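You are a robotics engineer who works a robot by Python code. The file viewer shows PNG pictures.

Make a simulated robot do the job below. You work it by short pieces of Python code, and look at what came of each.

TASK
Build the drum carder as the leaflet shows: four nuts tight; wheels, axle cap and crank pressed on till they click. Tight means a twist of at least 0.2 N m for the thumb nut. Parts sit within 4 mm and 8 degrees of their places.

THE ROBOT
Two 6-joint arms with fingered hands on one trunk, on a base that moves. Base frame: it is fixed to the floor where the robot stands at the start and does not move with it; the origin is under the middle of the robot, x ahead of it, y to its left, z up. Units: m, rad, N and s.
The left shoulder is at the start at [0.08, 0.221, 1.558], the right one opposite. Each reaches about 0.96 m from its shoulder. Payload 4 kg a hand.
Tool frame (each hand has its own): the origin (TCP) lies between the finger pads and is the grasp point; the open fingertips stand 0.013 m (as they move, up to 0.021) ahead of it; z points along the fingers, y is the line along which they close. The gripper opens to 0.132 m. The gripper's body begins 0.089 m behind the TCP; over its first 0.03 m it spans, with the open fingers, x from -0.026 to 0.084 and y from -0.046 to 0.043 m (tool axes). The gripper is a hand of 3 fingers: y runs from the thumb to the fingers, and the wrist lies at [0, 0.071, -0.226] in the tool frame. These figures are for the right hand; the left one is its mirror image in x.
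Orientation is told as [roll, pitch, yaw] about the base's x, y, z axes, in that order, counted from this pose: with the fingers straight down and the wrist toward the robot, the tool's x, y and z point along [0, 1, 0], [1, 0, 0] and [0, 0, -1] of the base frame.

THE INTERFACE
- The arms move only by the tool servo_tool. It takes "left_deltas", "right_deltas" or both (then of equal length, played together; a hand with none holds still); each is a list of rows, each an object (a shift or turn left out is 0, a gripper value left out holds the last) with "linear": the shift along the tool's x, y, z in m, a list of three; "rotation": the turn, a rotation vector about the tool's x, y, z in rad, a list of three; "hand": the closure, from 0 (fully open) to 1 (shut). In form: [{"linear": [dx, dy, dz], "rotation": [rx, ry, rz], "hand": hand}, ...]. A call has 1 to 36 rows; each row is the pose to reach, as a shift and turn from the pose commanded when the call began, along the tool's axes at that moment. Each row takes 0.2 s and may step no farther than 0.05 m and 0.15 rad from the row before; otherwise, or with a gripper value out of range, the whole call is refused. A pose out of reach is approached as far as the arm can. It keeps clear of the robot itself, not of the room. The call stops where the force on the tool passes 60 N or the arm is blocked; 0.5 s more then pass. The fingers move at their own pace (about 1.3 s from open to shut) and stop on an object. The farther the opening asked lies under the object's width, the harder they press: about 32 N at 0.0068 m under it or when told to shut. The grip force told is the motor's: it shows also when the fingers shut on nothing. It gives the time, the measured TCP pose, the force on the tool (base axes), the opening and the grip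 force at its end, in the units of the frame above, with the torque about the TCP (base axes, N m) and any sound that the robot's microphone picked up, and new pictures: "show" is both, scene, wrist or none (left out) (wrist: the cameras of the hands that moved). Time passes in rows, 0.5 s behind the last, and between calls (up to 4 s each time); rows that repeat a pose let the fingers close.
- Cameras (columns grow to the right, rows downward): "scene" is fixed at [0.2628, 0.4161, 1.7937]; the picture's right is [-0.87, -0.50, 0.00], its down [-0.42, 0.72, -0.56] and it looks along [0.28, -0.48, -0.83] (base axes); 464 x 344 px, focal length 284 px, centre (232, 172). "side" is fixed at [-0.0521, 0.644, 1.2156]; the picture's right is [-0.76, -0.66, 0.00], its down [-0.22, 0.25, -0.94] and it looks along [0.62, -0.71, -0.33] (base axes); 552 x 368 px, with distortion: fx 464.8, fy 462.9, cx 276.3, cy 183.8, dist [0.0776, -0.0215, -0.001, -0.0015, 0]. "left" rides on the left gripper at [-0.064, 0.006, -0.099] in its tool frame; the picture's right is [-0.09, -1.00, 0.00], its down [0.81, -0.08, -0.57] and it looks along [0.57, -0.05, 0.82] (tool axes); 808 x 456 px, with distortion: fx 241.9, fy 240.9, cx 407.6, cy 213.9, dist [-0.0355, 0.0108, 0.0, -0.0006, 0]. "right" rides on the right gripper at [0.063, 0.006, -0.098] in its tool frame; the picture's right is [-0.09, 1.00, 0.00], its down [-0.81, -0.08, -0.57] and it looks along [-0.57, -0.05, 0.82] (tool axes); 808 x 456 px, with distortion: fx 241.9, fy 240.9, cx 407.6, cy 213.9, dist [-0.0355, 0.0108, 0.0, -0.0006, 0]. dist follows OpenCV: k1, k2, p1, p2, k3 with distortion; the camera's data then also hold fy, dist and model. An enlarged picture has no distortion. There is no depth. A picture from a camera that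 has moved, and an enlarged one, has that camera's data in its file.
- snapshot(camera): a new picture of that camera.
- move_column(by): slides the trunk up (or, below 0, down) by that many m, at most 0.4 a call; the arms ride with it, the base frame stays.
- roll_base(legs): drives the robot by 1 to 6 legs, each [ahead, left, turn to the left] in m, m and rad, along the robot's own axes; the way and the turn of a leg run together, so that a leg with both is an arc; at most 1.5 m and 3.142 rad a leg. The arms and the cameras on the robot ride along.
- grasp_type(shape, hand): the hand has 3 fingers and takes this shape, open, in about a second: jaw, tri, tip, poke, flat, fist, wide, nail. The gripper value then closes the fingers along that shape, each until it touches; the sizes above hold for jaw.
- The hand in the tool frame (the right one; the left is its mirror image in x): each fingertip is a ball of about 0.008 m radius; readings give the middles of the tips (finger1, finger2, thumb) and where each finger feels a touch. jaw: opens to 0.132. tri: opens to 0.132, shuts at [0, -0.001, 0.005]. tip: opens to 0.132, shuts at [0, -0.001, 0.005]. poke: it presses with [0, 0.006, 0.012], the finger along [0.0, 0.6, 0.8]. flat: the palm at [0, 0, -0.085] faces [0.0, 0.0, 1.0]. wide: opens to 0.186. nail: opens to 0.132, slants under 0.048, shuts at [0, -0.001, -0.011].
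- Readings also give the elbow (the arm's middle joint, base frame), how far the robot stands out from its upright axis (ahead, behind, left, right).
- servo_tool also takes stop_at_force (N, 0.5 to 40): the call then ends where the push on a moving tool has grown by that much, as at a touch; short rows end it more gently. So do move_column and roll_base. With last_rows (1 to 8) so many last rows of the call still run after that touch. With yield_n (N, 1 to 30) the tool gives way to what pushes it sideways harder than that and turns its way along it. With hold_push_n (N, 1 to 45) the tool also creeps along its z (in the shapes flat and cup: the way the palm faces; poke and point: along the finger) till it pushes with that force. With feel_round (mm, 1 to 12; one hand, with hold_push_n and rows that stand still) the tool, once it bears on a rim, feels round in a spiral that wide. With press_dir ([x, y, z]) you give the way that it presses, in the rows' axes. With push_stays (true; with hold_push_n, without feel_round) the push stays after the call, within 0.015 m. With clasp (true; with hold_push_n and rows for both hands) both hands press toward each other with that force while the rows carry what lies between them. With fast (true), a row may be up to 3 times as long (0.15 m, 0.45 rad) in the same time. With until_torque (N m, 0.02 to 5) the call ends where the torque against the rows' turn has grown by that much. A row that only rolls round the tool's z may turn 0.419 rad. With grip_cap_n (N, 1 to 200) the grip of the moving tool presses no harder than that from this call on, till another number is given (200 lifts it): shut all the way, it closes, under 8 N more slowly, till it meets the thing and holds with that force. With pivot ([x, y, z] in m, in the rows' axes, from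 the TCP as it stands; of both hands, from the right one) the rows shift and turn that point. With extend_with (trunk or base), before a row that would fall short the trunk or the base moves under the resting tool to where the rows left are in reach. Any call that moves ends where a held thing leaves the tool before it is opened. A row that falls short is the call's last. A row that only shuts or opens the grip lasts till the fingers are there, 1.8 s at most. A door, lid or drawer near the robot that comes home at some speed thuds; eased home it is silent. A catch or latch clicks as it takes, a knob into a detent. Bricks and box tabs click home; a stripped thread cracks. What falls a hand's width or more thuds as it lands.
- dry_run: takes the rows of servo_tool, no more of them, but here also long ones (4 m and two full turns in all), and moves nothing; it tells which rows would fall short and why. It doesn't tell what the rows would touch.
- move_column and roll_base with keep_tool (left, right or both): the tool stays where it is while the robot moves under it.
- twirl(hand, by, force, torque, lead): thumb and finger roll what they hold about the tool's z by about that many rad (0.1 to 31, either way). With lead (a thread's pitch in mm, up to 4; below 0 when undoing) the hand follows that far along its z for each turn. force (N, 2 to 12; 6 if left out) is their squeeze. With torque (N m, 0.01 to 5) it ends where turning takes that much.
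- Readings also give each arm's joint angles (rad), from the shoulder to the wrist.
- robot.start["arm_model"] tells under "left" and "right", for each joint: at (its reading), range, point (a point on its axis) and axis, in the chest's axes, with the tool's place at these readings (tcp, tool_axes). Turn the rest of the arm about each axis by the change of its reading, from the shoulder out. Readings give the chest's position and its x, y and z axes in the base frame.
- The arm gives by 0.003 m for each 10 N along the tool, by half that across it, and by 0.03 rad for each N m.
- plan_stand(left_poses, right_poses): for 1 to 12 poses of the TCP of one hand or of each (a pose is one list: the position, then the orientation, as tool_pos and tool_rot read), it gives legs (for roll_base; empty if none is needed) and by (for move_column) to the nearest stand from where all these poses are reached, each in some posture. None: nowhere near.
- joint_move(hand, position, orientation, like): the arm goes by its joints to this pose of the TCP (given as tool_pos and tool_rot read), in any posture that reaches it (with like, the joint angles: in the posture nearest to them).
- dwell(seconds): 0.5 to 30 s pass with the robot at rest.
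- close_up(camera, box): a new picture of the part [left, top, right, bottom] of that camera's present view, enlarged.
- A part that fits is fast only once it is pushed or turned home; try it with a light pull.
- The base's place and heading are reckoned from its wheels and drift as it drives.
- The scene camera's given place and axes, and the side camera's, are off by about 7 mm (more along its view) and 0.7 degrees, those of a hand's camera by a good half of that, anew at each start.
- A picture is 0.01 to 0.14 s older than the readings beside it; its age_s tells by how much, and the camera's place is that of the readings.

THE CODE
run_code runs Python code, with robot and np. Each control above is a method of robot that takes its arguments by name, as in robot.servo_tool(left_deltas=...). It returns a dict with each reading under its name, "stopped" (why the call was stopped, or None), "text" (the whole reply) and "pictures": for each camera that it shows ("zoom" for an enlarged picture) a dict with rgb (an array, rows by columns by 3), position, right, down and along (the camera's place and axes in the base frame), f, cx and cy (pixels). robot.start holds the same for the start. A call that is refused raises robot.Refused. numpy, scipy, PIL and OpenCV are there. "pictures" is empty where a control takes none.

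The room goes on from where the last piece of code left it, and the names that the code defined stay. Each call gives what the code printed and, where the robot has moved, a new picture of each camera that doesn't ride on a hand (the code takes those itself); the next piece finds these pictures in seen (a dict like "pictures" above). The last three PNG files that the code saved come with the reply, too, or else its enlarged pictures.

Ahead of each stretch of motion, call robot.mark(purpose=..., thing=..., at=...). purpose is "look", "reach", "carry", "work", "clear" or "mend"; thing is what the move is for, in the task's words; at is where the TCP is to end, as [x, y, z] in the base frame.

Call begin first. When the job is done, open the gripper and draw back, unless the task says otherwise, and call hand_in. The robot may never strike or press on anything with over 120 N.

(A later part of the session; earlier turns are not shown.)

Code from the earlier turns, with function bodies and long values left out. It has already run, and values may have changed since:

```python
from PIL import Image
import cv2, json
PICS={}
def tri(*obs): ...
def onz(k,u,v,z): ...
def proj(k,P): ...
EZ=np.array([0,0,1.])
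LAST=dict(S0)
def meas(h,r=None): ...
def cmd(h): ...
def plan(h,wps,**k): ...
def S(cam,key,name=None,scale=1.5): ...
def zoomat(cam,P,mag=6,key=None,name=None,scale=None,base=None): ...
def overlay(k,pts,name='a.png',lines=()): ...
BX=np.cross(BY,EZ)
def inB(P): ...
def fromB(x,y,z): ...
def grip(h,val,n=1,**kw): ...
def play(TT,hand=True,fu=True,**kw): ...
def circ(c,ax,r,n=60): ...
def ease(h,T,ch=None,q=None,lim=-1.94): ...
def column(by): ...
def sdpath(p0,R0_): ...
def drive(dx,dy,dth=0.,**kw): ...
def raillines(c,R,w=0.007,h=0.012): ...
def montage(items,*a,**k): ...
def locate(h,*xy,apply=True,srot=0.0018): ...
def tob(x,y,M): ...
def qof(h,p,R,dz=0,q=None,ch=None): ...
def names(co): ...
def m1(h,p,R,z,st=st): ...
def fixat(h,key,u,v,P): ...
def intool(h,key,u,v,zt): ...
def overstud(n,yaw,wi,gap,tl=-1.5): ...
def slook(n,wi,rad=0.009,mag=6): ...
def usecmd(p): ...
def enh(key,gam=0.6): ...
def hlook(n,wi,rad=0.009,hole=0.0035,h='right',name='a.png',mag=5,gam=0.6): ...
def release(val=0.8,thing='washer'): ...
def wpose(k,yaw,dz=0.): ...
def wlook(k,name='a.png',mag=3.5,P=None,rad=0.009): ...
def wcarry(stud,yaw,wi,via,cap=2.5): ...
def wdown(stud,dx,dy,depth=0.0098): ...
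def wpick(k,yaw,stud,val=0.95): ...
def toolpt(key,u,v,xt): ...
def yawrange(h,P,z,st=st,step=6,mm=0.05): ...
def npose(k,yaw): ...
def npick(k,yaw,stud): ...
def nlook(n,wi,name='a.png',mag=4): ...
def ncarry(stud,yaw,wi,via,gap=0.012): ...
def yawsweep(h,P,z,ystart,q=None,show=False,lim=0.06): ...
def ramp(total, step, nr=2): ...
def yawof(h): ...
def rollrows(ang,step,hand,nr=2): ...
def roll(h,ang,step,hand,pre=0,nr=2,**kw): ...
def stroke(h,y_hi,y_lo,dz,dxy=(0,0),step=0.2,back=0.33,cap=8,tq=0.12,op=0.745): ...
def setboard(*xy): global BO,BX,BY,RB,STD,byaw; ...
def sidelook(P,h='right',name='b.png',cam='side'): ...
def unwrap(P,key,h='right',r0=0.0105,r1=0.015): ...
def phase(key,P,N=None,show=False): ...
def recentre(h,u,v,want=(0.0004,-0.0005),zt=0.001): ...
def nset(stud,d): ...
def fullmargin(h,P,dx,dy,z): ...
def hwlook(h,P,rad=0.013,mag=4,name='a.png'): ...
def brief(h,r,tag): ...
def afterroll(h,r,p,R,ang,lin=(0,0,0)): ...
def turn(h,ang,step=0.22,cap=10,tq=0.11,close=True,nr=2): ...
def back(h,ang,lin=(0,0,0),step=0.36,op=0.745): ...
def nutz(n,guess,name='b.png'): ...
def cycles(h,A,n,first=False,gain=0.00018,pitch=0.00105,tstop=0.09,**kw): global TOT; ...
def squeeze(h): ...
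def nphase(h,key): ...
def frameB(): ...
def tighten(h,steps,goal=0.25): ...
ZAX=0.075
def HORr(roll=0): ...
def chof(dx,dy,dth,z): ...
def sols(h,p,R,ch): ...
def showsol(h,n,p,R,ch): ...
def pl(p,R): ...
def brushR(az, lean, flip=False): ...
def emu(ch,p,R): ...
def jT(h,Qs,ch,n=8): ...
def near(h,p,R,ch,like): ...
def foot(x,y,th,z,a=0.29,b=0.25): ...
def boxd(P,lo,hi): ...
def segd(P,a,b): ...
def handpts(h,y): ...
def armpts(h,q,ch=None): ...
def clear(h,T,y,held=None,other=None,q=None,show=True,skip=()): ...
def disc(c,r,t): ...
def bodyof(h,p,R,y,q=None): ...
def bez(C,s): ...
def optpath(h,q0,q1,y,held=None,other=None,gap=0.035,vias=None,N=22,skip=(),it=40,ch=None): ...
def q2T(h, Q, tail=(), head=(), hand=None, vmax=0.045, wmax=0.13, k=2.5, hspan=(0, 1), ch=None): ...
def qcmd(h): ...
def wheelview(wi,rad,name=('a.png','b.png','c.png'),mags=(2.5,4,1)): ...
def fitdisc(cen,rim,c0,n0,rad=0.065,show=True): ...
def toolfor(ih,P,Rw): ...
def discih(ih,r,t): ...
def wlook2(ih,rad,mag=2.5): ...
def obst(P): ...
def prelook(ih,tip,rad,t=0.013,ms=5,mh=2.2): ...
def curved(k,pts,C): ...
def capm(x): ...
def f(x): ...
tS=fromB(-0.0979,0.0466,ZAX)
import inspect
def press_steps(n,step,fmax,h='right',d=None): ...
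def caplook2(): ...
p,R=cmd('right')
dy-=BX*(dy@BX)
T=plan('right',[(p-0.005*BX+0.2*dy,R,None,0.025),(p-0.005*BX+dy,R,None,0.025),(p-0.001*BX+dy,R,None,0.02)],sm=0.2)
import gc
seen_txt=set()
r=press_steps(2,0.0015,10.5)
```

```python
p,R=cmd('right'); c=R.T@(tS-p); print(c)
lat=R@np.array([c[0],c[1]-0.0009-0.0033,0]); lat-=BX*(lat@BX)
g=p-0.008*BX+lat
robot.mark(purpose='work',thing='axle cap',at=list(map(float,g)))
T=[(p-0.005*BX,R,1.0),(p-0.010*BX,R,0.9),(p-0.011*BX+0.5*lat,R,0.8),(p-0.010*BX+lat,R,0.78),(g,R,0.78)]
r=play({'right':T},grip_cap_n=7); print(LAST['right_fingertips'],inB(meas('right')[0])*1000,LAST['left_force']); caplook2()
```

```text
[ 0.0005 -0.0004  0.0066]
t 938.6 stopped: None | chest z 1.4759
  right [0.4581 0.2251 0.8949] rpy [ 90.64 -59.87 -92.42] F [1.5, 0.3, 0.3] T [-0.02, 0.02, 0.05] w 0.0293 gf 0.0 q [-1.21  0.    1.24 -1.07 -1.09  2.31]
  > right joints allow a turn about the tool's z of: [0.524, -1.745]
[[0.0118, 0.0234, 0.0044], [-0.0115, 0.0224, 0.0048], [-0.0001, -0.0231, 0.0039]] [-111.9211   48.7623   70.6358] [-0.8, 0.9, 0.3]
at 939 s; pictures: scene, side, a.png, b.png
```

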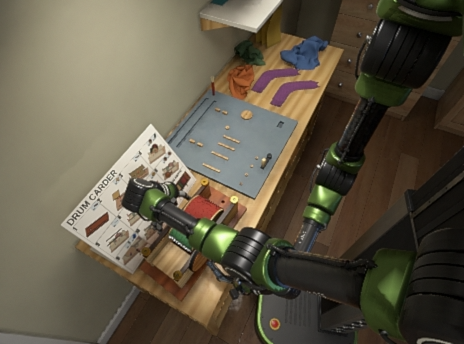

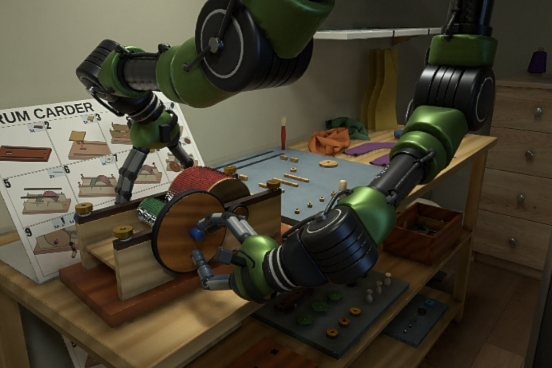

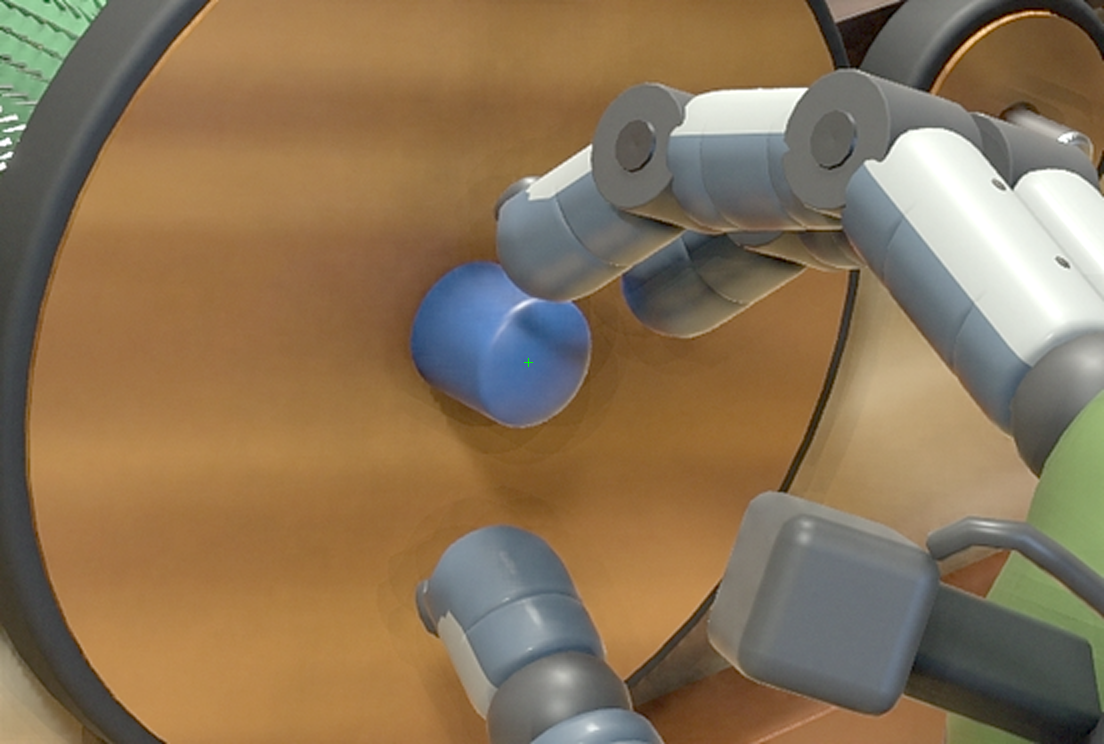

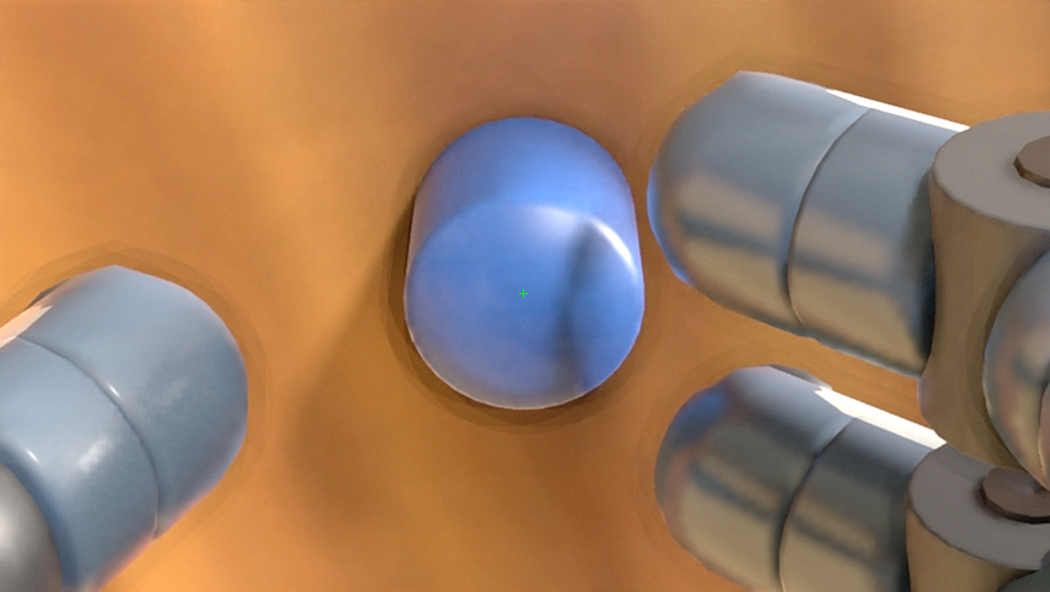

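```python
p,R=cmd('right'); c=R.T@(tS-p); print(c,inB(p)*1000)
lat=R@np.array([0,c[1]-0.003,0]); lat-=BX*(lat@BX)
g=p+lat+BX*(-0.1020-inB(p)[0])
robot.mark(purpose='work',thing='axle cap',at=list(map(float,g)))
T=plan('right',[(g,R,0.83)],v=0.03,sm=0.2)
r=play({'right':T})
r=grip('right',1.0,n=1,grip_cap_n=5); print(inB(meas('right')[0])*1000); caplook2()
```

```text
[-0.0003  0.0044  0.0144] [-112.3491   48.5121   71.2033]
t 939.7 stopped: None | chest z 1.4759
  right [0.4689 0.2234 0.8963] rpy [ 90.64 -59.87 -92.42] F [0.7, 0.1, -0.3] T [0.03, -0.02, 0.01] w 0.0232 gf 0.0 q [-1.18  0.    1.25 -1.08 -1.07  2.29]
  > right joints allow a turn about the tool's z of: [0.524, -1.745]
t 941.0 stopped: None | chest z 1.4759
  right [0.4691 0.2232 0.8964] rpy [ 90.76 -59.93 -92.42] F [0.1, -0.5, 0.8] T [-0.01, 0.0, -0.01] w 0.0088 gf 4.8 q [-1.18  0.    1.25 -1.08 -1.07  2.29]
  > left_mean force: [-0.12, -0.14, 0.18]
  > right_mean force: [0.07, -0.28, 0.56]
  > right_touch: [[0.0067, 0.0093, 0.004], [-0.0067, 0.0081, 0.006], [0.0007, -0.0061, 0.0037]]
  > right joints allow a turn about the tool's z of: [0.524, -1.745]
  tips [[0.0113, 0.0145, 0.0054], [-0.0124, 0.012, 0.0062], [-0.0005, -0.0131, 0.0044]]
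[-100.821    47.5794   72.1358]
at 941 s; pictures: scene, side, a.png, b.png
```

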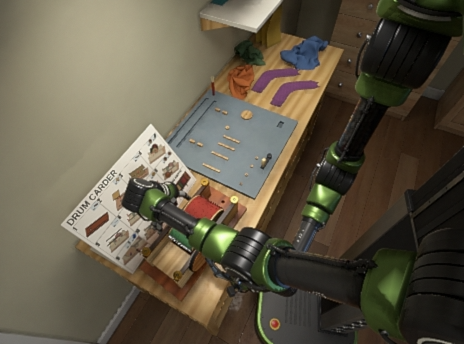

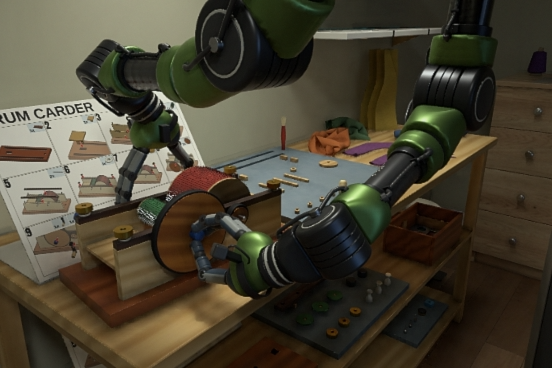

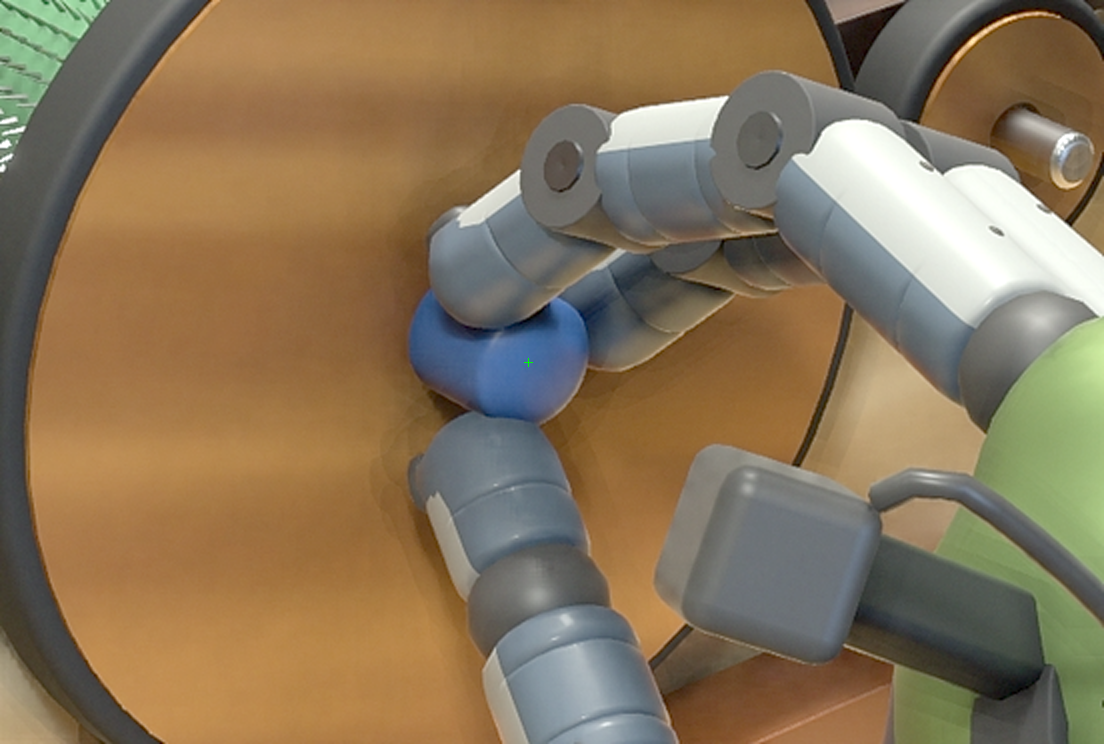

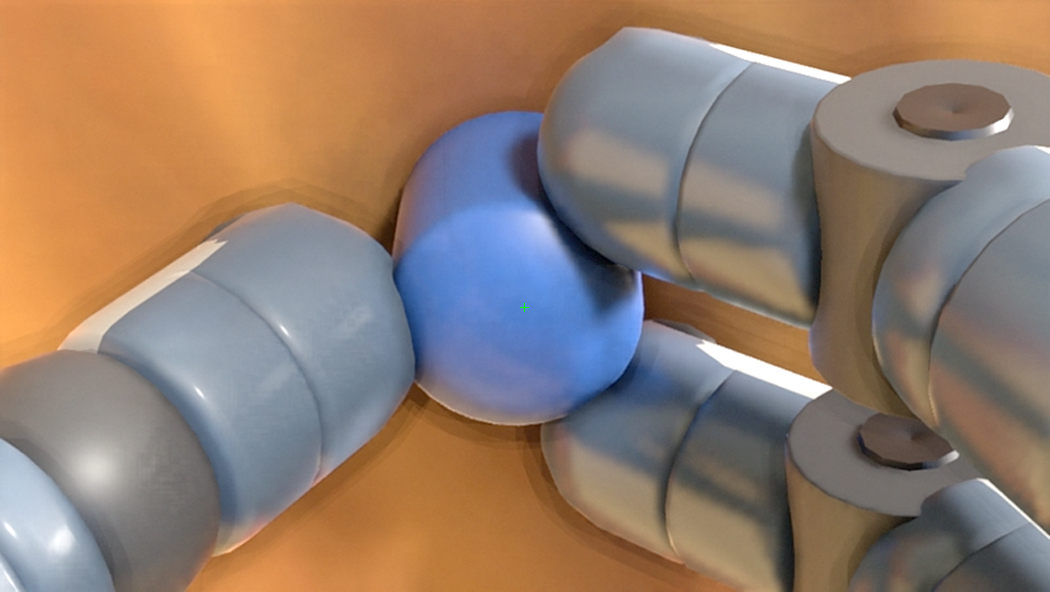

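```python
def edges():
    z=zoomat('side',tS-0.005*BX,mag=6,key='sw',scale=2); im=np.asarray(PICS['sw']['rgb']).astype(float)
    row=im[420:450].mean(0); org=row[:,0]-row[:,2]; w=np.argmax(org[:200]>0.5*org[100:200].mean())
    row=im[325:365].mean(0); bl=row[:,2]-row[:,0]; c=300+np.argmax(bl[300:]>0)
    print('wheel edge',w,'cap edge',c,'diff',c-w,im.shape)
edges()
p,R=cmd('right')
robot.mark(purpose='work',thing='axle cap',at=list(map(float,p-0.004*BX)))
T=plan('right',[(p-0.004*BX,R)],v=0.01,sm=0.2); r=play({'right':T+[T[-1]]*2},fu=False); print(LAST['right_fingertips']); edges(); caplook2()
```

```text
code313:3: RuntimeWarning: Mean of empty slice.
  row=im[420:450].mean(0); org=row[:,0]-row[:,2]; w=np.argmax(org[:200]>0.5*org[100:200].mean())
numpy/_core/_methods.py:136: RuntimeWarning: invalid value encountered in divide
  ret = um.true_divide(
wheel edge 0 cap edge 300 diff 300 (372, 552, 3)
t 942.1 stopped: None | chest z 1.476
  right [0.4646 0.2239 0.8963] rpy [ 90.87 -59.93 -92.42] F [1.3, -0.6, 1.9] T [0.03, -0.01, -0.01] w 0.009 gf 4.6 q [-1.19  0.    1.25 -1.07 -1.08  2.3 ]
  > left_mean force: [-0.37, -0.19, 0.02]
  > right_mean force: [0.24, -0.44, 1.78]
  > right_touch: [[0.0066, 0.0087, 0.0032], [-0.0079, 0.0085, 0.0066], [-0.0001, -0.0065, 0.0053]]
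  > right joints allow a turn about the tool's z of: [0.524, -1.745]
[[0.0114, 0.0134, 0.005], [-0.0124, 0.0118, 0.0047], [-0.0005, -0.0131, 0.0044]]
wheel edge 0 cap edge 300 diff 300 (372, 552, 3)
at 942 s; pictures: scene, side, a.png, b.png
```

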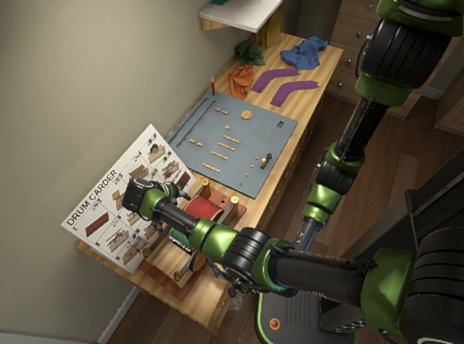

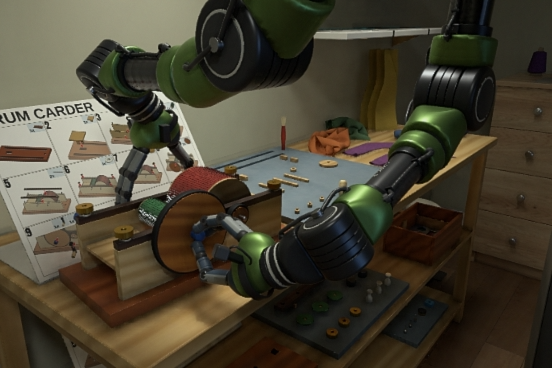

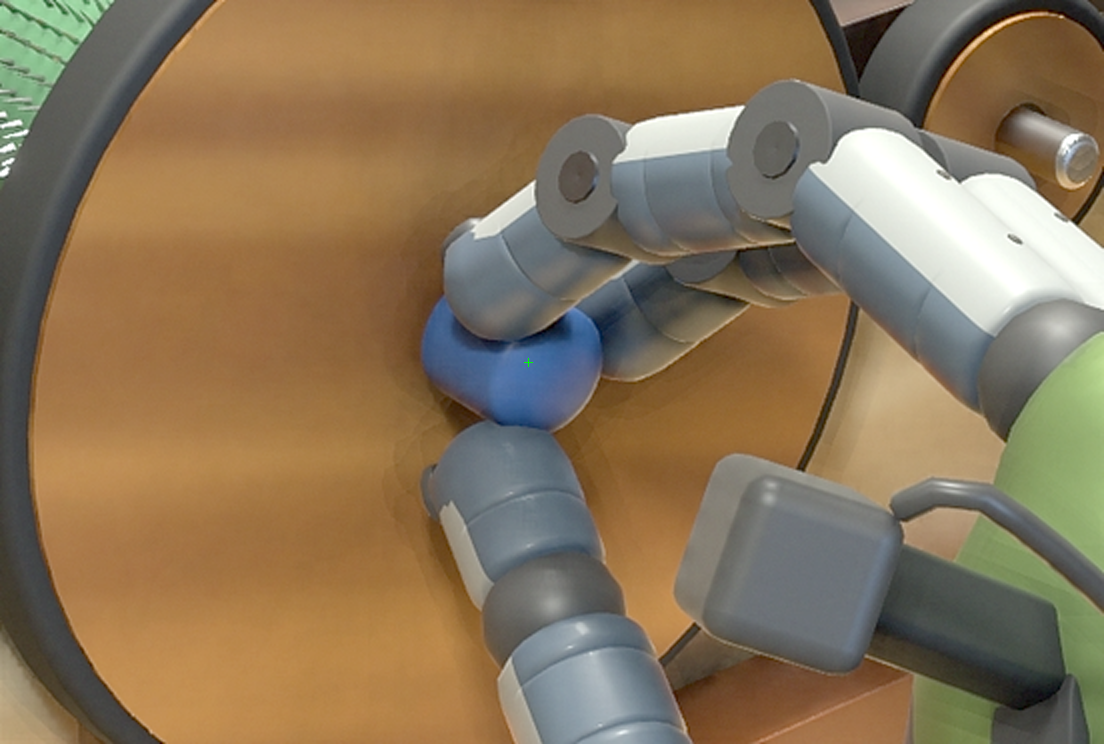

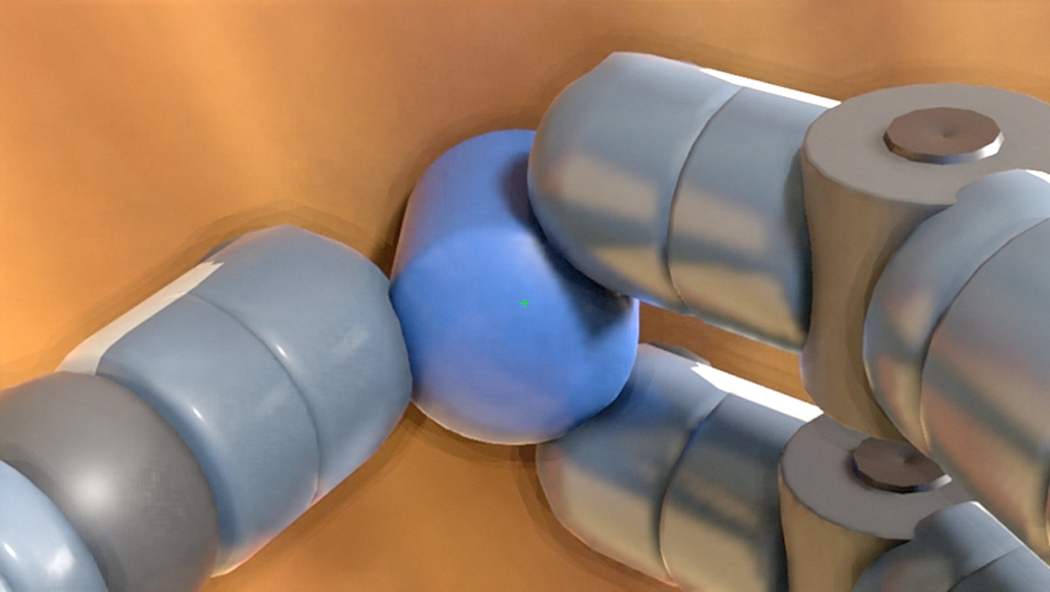

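```python
def edges():
    z=zoomat('side',tS-0.005*BX,mag=6,key='sw',scale=2); im=np.asarray(PICS['sw']['rgb']).astype(float)
    row=im[210:225].mean(0); org=row[:,0]-row[:,2]; w=np.argmax(org[:100]>0.5*org[50:100].mean())
    row=im[168:186].mean(0); bl=row[:,2]-row[:,0]; c=150+np.argmax(bl[150:]>0)
    print('wheel edge',2*w,'cap edge',2*c,'diff',2*(c-w))
edges()
p,R=cmd('right')
robot.mark(purpose='work',thing='axle cap',at=list(map(float,p-0.005*BX)))
T=plan('right',[(p-0.005*BX,R)],v=0.008,sm=0.2); r=play({'right':T+[T[-1]]*2},fu=False,stop_at_force=2.5); print(LAST['right_fingertips']); edges(); caplook2()
```

```text
wheel edge 30 cap edge 422 diff 392
t 943.7 stopped: None | chest z 1.4759
  right [0.4604 0.2244 0.8966] rpy [ 90.76 -59.93 -92.48] F [-1.0, 0.3, -0.1] T [-0.02, 0.01, -0.02] w 0.0089 gf 5.0 q [-1.21  0.    1.24 -1.07 -1.09  2.31]
  > left_mean force: [0.01, 0.15, -0.21]
  > right_mean force: [0.07, -0.14, 0.16]
  > right_touch: [[0.0081, 0.0096, 0.0045], [-0.0069, 0.0072, 0.0062], [-0.0005, -0.0061, 0.0053]]
  > right joints allow a turn about the tool's z of: [0.524, -1.745]
[[0.0114, 0.0134, 0.005], [-0.0124, 0.0118, 0.0047], [-0.0005, -0.0131, 0.0044]]
wheel edge 26 cap edge 448 diff 422
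at 944 s; pictures: scene, side, a.png, b.png
```

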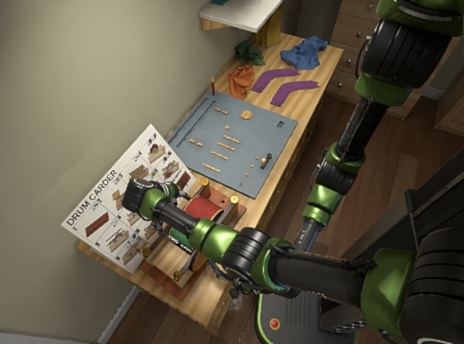

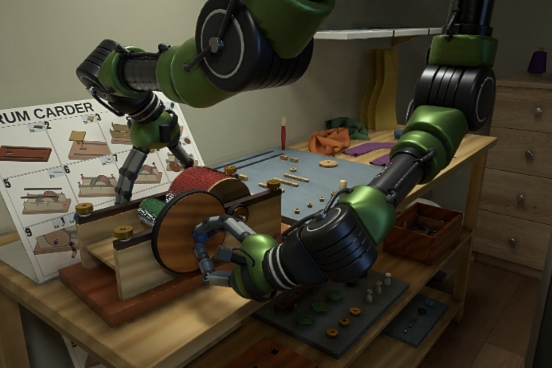

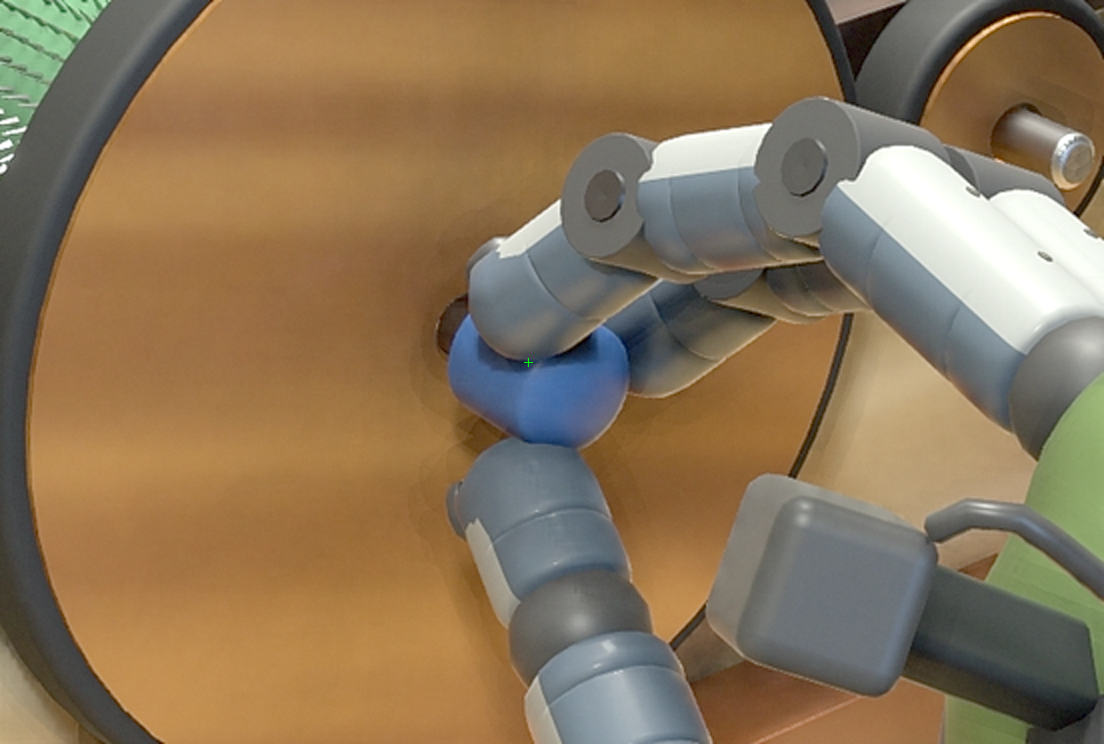

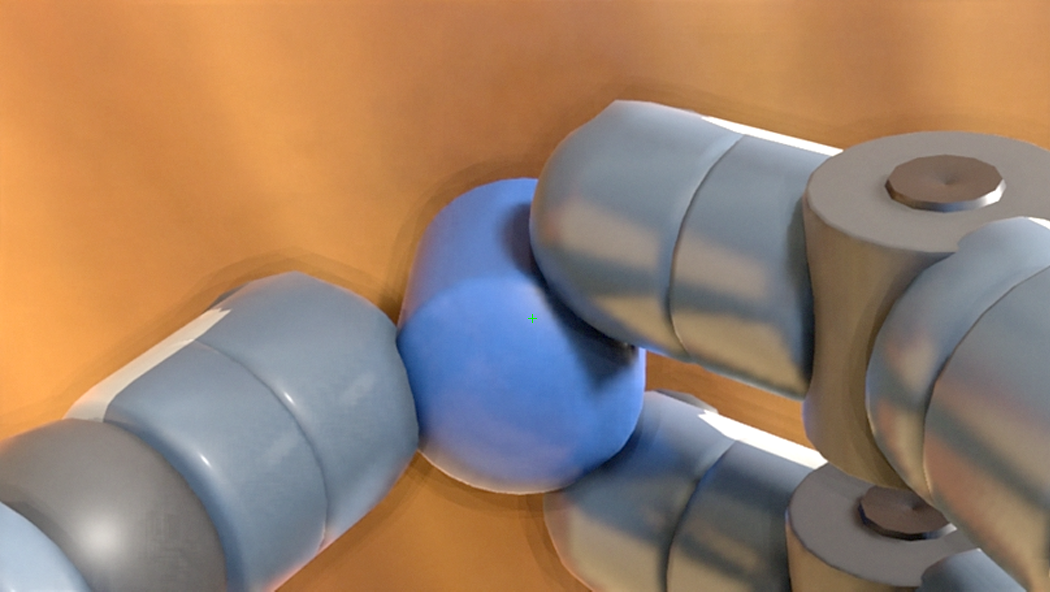

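```python
p,R=cmd('right'); g=p-0.042*BX
robot.mark(purpose='mend',thing='axle cap',at=list(map(float,g)))
T=plan('right',[(p-0.008*BX,R,None,0.02),(g,R,None,0.06)],sm=0.3); r=play({'right':T}); print(LAST['right_fingertips'],inB(meas('right')[0])*1000)
z=zoomat('side',tS-0.012*BX,mag=6,key='sw',scale=2); enh('sw',0.6); overlay('sw',{' ':tS},'a.png',[circ(tS,BX,0.005),circ(tS+0.0135*BX,BX,0.005)])
z=zoomat('right',tS-0.012*BX,mag=5,key='hw',scale=1.3); usecmd(z); enh('hw',0.7); overlay('hw',{' ':tS},'b.png',[circ(tS,BX,0.005),circ(tS+0.0135*BX,BX,0.005)])
```

```text
t 945.5 stopped: None | chest z 1.4759
  right [0.4184 0.2275 0.895 ] rpy [ 90.76 -59.93 -92.48] F [-0.2, -0.9, 0.0] T [0.01, 0.02, 0.04] w 0.0089 gf 4.9 q [-1.32  0.02  1.22 -1.06 -1.19  2.37]
  > right_touch: [[0.0077, 0.0088, 0.0034], [-0.0063, 0.0082, 0.0061], [-0.0002, -0.0062, 0.0047]]
  > right joints allow a turn about the tool's z of: [0.524, -1.571]
[[0.0114, 0.0134, 0.005], [-0.0124, 0.0118, 0.0047], [-0.0005, -0.0131, 0.0044]] [-151.6802   48.3838   70.7358]
at 946 s; pictures: scene, side, a.png, b.png
```

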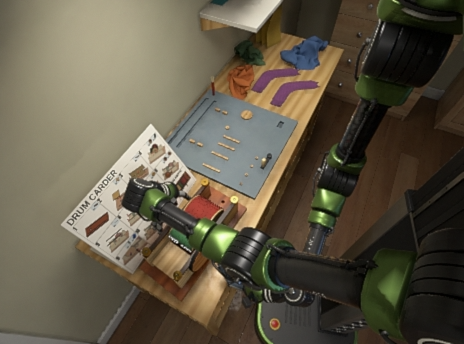

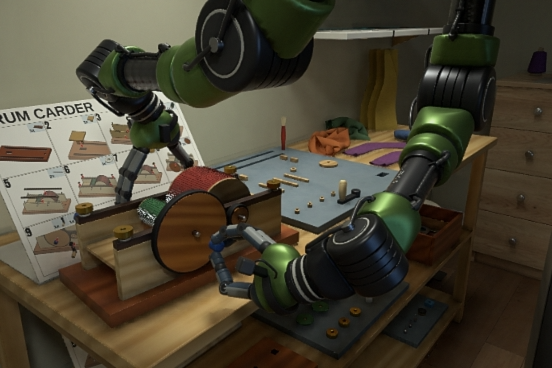

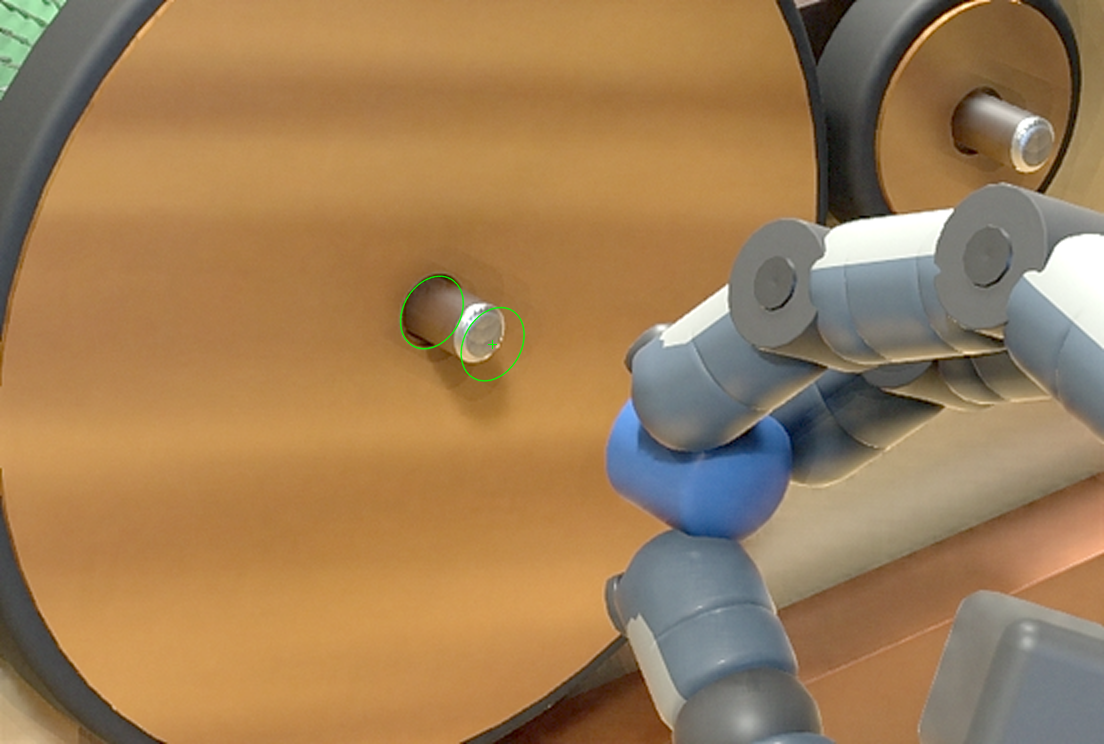

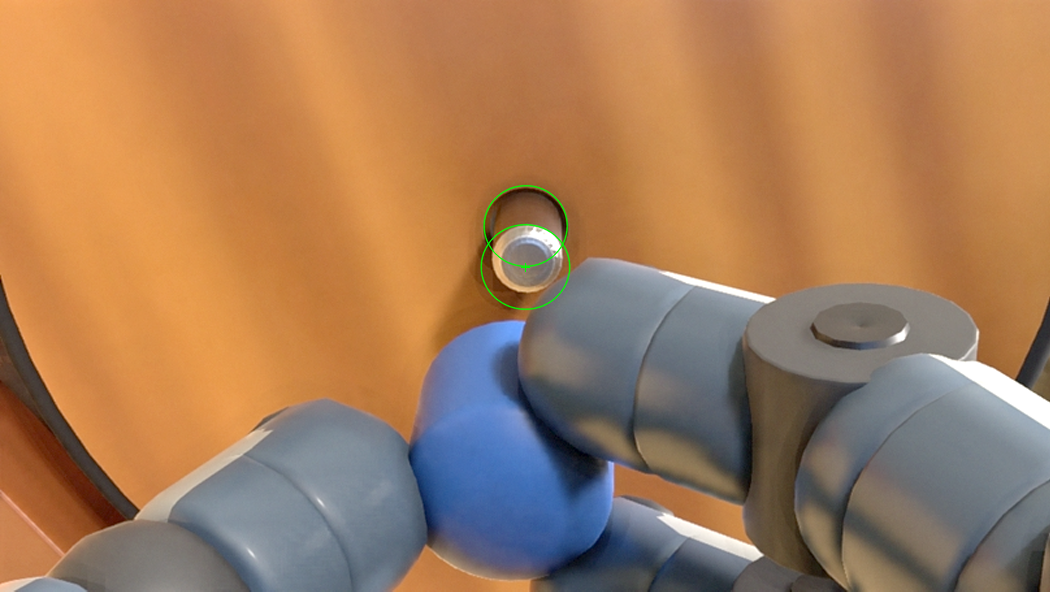

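```python
print(list(PICS.keys()))
tL=fromB(-0.098,-0.0457,ZAX)
def crop(cam,P,half=45,up=8,mag=6):
    z=zoomat(cam,P,mag=mag,key='tmp',scale=1); u,v=proj('tmp',P); im=np.asarray(PICS['tmp']['rgb']); return im,u,v
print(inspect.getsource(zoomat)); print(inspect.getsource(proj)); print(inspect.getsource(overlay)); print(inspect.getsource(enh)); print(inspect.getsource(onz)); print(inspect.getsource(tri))
```

```text
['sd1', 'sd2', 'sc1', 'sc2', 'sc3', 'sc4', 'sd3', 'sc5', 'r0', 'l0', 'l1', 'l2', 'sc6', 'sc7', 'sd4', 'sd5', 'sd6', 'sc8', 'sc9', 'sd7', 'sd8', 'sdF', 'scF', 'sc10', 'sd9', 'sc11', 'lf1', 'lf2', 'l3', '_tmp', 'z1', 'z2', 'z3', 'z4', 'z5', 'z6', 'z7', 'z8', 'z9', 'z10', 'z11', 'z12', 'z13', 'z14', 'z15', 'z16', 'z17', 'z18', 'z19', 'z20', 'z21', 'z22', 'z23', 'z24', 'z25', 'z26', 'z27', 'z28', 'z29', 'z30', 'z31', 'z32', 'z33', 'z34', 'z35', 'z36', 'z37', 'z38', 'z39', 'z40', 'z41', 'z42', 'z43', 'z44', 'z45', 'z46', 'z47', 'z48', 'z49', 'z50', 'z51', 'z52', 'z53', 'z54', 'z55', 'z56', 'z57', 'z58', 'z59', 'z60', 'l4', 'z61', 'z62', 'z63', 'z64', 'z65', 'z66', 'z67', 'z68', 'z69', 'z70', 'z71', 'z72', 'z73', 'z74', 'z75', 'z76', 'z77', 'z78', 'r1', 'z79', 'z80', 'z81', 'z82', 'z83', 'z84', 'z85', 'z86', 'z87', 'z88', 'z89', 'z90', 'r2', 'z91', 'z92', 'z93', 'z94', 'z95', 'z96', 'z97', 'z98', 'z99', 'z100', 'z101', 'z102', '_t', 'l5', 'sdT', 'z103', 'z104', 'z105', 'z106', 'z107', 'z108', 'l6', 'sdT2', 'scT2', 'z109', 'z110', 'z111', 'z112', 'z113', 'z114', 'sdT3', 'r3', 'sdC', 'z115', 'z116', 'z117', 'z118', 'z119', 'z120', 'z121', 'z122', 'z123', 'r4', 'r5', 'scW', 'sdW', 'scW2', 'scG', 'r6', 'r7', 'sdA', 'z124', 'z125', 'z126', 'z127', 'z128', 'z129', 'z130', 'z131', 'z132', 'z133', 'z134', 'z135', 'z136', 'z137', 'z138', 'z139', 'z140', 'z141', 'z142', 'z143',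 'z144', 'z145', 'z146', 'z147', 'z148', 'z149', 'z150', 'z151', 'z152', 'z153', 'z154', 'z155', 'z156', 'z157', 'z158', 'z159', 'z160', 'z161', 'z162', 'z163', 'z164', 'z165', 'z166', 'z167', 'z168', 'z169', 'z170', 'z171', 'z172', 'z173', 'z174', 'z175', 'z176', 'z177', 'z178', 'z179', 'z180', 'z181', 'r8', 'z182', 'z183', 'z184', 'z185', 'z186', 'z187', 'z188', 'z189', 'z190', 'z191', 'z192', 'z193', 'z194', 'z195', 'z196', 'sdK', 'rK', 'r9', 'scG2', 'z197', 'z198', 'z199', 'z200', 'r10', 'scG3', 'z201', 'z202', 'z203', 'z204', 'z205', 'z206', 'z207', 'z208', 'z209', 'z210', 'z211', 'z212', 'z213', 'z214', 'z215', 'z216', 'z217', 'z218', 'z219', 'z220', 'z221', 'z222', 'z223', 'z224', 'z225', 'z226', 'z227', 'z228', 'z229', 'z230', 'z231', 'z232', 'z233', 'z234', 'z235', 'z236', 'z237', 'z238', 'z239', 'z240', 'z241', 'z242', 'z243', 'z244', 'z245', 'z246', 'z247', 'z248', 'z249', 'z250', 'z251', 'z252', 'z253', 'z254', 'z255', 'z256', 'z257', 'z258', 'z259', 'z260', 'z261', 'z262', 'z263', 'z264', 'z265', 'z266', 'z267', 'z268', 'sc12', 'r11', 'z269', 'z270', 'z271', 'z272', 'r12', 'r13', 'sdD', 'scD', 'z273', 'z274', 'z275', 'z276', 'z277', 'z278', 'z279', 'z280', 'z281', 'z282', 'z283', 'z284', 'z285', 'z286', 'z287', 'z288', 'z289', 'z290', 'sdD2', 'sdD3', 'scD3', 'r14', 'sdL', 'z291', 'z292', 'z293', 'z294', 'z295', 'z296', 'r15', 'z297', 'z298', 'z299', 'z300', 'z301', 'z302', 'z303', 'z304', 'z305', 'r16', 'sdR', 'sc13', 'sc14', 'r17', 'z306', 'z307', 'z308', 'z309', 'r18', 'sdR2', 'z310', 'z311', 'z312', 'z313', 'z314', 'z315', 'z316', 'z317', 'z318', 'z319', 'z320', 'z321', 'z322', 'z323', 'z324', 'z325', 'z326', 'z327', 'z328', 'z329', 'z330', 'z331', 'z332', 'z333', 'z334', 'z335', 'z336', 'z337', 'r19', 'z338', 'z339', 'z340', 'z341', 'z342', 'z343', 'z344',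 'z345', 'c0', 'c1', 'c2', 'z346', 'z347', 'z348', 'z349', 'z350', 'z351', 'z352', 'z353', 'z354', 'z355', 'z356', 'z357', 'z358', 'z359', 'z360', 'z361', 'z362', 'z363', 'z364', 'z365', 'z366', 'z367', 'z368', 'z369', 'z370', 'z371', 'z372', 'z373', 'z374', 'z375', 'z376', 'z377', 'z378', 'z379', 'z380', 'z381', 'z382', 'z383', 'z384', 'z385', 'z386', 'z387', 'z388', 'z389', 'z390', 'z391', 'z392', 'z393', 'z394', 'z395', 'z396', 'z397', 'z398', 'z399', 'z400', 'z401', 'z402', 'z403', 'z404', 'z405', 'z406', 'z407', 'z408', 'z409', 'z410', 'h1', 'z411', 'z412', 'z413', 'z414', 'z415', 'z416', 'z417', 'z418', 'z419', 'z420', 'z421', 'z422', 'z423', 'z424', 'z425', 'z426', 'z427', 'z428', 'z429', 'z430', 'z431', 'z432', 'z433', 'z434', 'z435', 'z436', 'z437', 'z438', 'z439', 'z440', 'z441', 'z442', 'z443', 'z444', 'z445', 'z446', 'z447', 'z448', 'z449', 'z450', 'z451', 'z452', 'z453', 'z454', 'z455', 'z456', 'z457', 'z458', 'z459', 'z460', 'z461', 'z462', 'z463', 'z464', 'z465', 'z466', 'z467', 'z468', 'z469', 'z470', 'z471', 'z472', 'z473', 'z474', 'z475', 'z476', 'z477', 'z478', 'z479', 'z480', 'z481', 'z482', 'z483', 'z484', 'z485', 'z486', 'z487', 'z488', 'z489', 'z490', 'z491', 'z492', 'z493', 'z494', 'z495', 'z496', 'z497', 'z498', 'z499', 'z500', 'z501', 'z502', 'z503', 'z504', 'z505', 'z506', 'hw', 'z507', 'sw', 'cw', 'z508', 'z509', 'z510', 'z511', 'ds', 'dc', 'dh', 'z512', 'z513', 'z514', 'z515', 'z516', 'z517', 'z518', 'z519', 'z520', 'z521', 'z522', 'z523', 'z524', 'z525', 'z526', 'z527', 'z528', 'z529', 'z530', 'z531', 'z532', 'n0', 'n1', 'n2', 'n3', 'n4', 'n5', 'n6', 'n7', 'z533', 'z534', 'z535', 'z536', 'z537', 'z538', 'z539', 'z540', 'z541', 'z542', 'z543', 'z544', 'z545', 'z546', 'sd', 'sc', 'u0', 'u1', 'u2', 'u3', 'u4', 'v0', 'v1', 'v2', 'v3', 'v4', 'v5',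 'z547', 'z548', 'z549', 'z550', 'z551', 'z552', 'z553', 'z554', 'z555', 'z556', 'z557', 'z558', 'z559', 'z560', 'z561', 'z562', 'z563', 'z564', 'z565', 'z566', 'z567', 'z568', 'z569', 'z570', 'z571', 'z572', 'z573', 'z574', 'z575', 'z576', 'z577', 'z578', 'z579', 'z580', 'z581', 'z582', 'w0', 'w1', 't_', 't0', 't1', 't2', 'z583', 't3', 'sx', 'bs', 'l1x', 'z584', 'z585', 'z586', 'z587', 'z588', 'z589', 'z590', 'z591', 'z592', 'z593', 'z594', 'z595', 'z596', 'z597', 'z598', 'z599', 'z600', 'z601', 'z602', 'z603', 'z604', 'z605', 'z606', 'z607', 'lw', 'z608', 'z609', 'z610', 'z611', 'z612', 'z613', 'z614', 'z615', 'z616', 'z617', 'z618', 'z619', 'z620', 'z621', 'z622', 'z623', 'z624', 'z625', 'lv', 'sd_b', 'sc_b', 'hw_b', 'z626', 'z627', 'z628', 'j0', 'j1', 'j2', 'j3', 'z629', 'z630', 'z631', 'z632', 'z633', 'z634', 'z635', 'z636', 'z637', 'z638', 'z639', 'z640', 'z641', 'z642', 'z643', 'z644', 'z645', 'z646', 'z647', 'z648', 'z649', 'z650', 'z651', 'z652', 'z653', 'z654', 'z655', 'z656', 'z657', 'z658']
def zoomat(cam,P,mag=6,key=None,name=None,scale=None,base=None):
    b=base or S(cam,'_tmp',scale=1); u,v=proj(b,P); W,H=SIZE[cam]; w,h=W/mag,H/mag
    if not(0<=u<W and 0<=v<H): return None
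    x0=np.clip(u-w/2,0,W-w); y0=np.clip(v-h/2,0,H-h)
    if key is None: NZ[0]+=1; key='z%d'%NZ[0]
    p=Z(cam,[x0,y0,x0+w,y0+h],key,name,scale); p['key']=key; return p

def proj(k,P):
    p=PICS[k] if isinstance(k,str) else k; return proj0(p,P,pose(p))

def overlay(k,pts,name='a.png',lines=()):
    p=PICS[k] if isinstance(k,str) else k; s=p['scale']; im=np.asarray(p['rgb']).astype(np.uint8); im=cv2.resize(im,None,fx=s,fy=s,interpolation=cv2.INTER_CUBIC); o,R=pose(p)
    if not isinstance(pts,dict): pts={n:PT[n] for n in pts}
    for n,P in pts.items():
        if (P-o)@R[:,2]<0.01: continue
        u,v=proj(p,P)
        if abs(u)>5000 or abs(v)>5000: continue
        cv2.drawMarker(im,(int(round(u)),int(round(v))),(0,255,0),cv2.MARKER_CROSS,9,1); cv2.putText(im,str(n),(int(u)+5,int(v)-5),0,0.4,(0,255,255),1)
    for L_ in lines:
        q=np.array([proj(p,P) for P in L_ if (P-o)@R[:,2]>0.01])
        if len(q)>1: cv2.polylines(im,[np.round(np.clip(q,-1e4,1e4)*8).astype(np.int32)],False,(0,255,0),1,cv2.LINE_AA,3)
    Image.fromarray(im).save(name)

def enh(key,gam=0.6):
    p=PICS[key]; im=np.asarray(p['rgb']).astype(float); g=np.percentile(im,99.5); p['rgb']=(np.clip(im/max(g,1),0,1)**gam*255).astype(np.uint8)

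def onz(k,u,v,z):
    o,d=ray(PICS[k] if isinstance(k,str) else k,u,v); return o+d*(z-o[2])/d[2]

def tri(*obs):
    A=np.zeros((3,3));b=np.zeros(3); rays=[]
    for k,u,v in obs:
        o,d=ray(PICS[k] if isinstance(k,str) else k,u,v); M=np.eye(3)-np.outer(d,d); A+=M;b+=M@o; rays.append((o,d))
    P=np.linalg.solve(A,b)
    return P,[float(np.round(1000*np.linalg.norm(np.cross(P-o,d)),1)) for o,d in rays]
at 946 s; pictures: none, as the robot has not moved
```

```python
z=zoomat('side',tS+0.005*BX,mag=6,key='now_s',scale=1)
sp=np.array(z['position']); tiles=[]
def tile(k,P,half=0.02,N=260):
    p=PICS[k]; s=p['scale']; uv=proj(k,P)/s; e=np.linalg.norm(proj(k,P+half*EZ)/s-uv); im=np.asarray(p['rgb']).astype(np.uint8)
    if not(0<uv[0]<im.shape[1] and 0<uv[1]<im.shape[0]): return None
    M=np.array([[N/2/e,0,N/2-uv[0]*N/2/e],[0,N/2/e,N/2-uv[1]*N/2/e]]); t=cv2.warpAffine(im,M,(N,N),flags=cv2.INTER_CUBIC).astype(float)
    t=(np.clip(t/np.percentile(t,99.5),0,1)**0.7*255).astype(np.uint8); cv2.putText(t,k,(3,14),0,0.5,(0,255,255),1); return t
for k in ['sd','sx','sd_b','j0','j1','j2','j3']+['z%d'%i for i in range(626,659)]+['now_s']:
    p=PICS[k]
    if np.linalg.norm(np.array(p['position'])-sp)<0.01 and p['f']>1200:
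        t=tile(k,tS+0.005*BX)
        if t is not None: tiles.append(t)
print(len(tiles))
while len(tiles)%4: tiles.append(tiles[0]*0)
Image.fromarray(np.vstack([np.hstack(tiles[i:i+4]) for i in range(0,len(tiles),4)])).save('a.png')
```

```text
7
at 946 s; pictures: a.png
```

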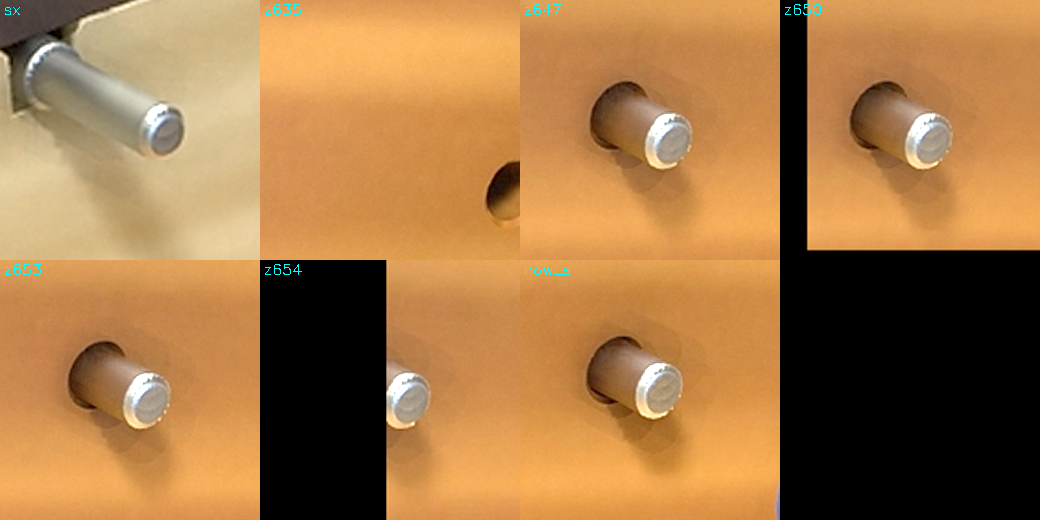

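```python
tl=[tile(k,tS+0.005*BX,half=0.011,N=480) for k in ['z653','now_s']]
tl2=[tile(k,tL+0.005*BX,half=0.011,N=480) for k in ['z653','z654','now_s']]
z=zoomat('side',tL+0.005*BX,mag=6,key='now_L',scale=1); tl2=[t for t in tl2 if t is not None][:1]+[tile('now_L',tL+0.005*BX,half=0.011,N=480)]
if len(tl2)<2: tl2=[tl2[0]*0]+tl2
Image.fromarray(np.vstack([np.hstack(tl),np.hstack(tl2)])).save('a.png')
z=zoomat('right',tS+0.005*BX,mag=6,key='now_h',scale=1)
Image.fromarray(tile('now_h',tS+0.007*BX,half=0.011,N=600)).save('b.png')
S('left','lv2',scale=1.5); enh('lv2',0.7); overlay('lv2',{'tS':tS},'c.png')
```

```text
at 946 s; pictures: a.png, b.png, c.png
```

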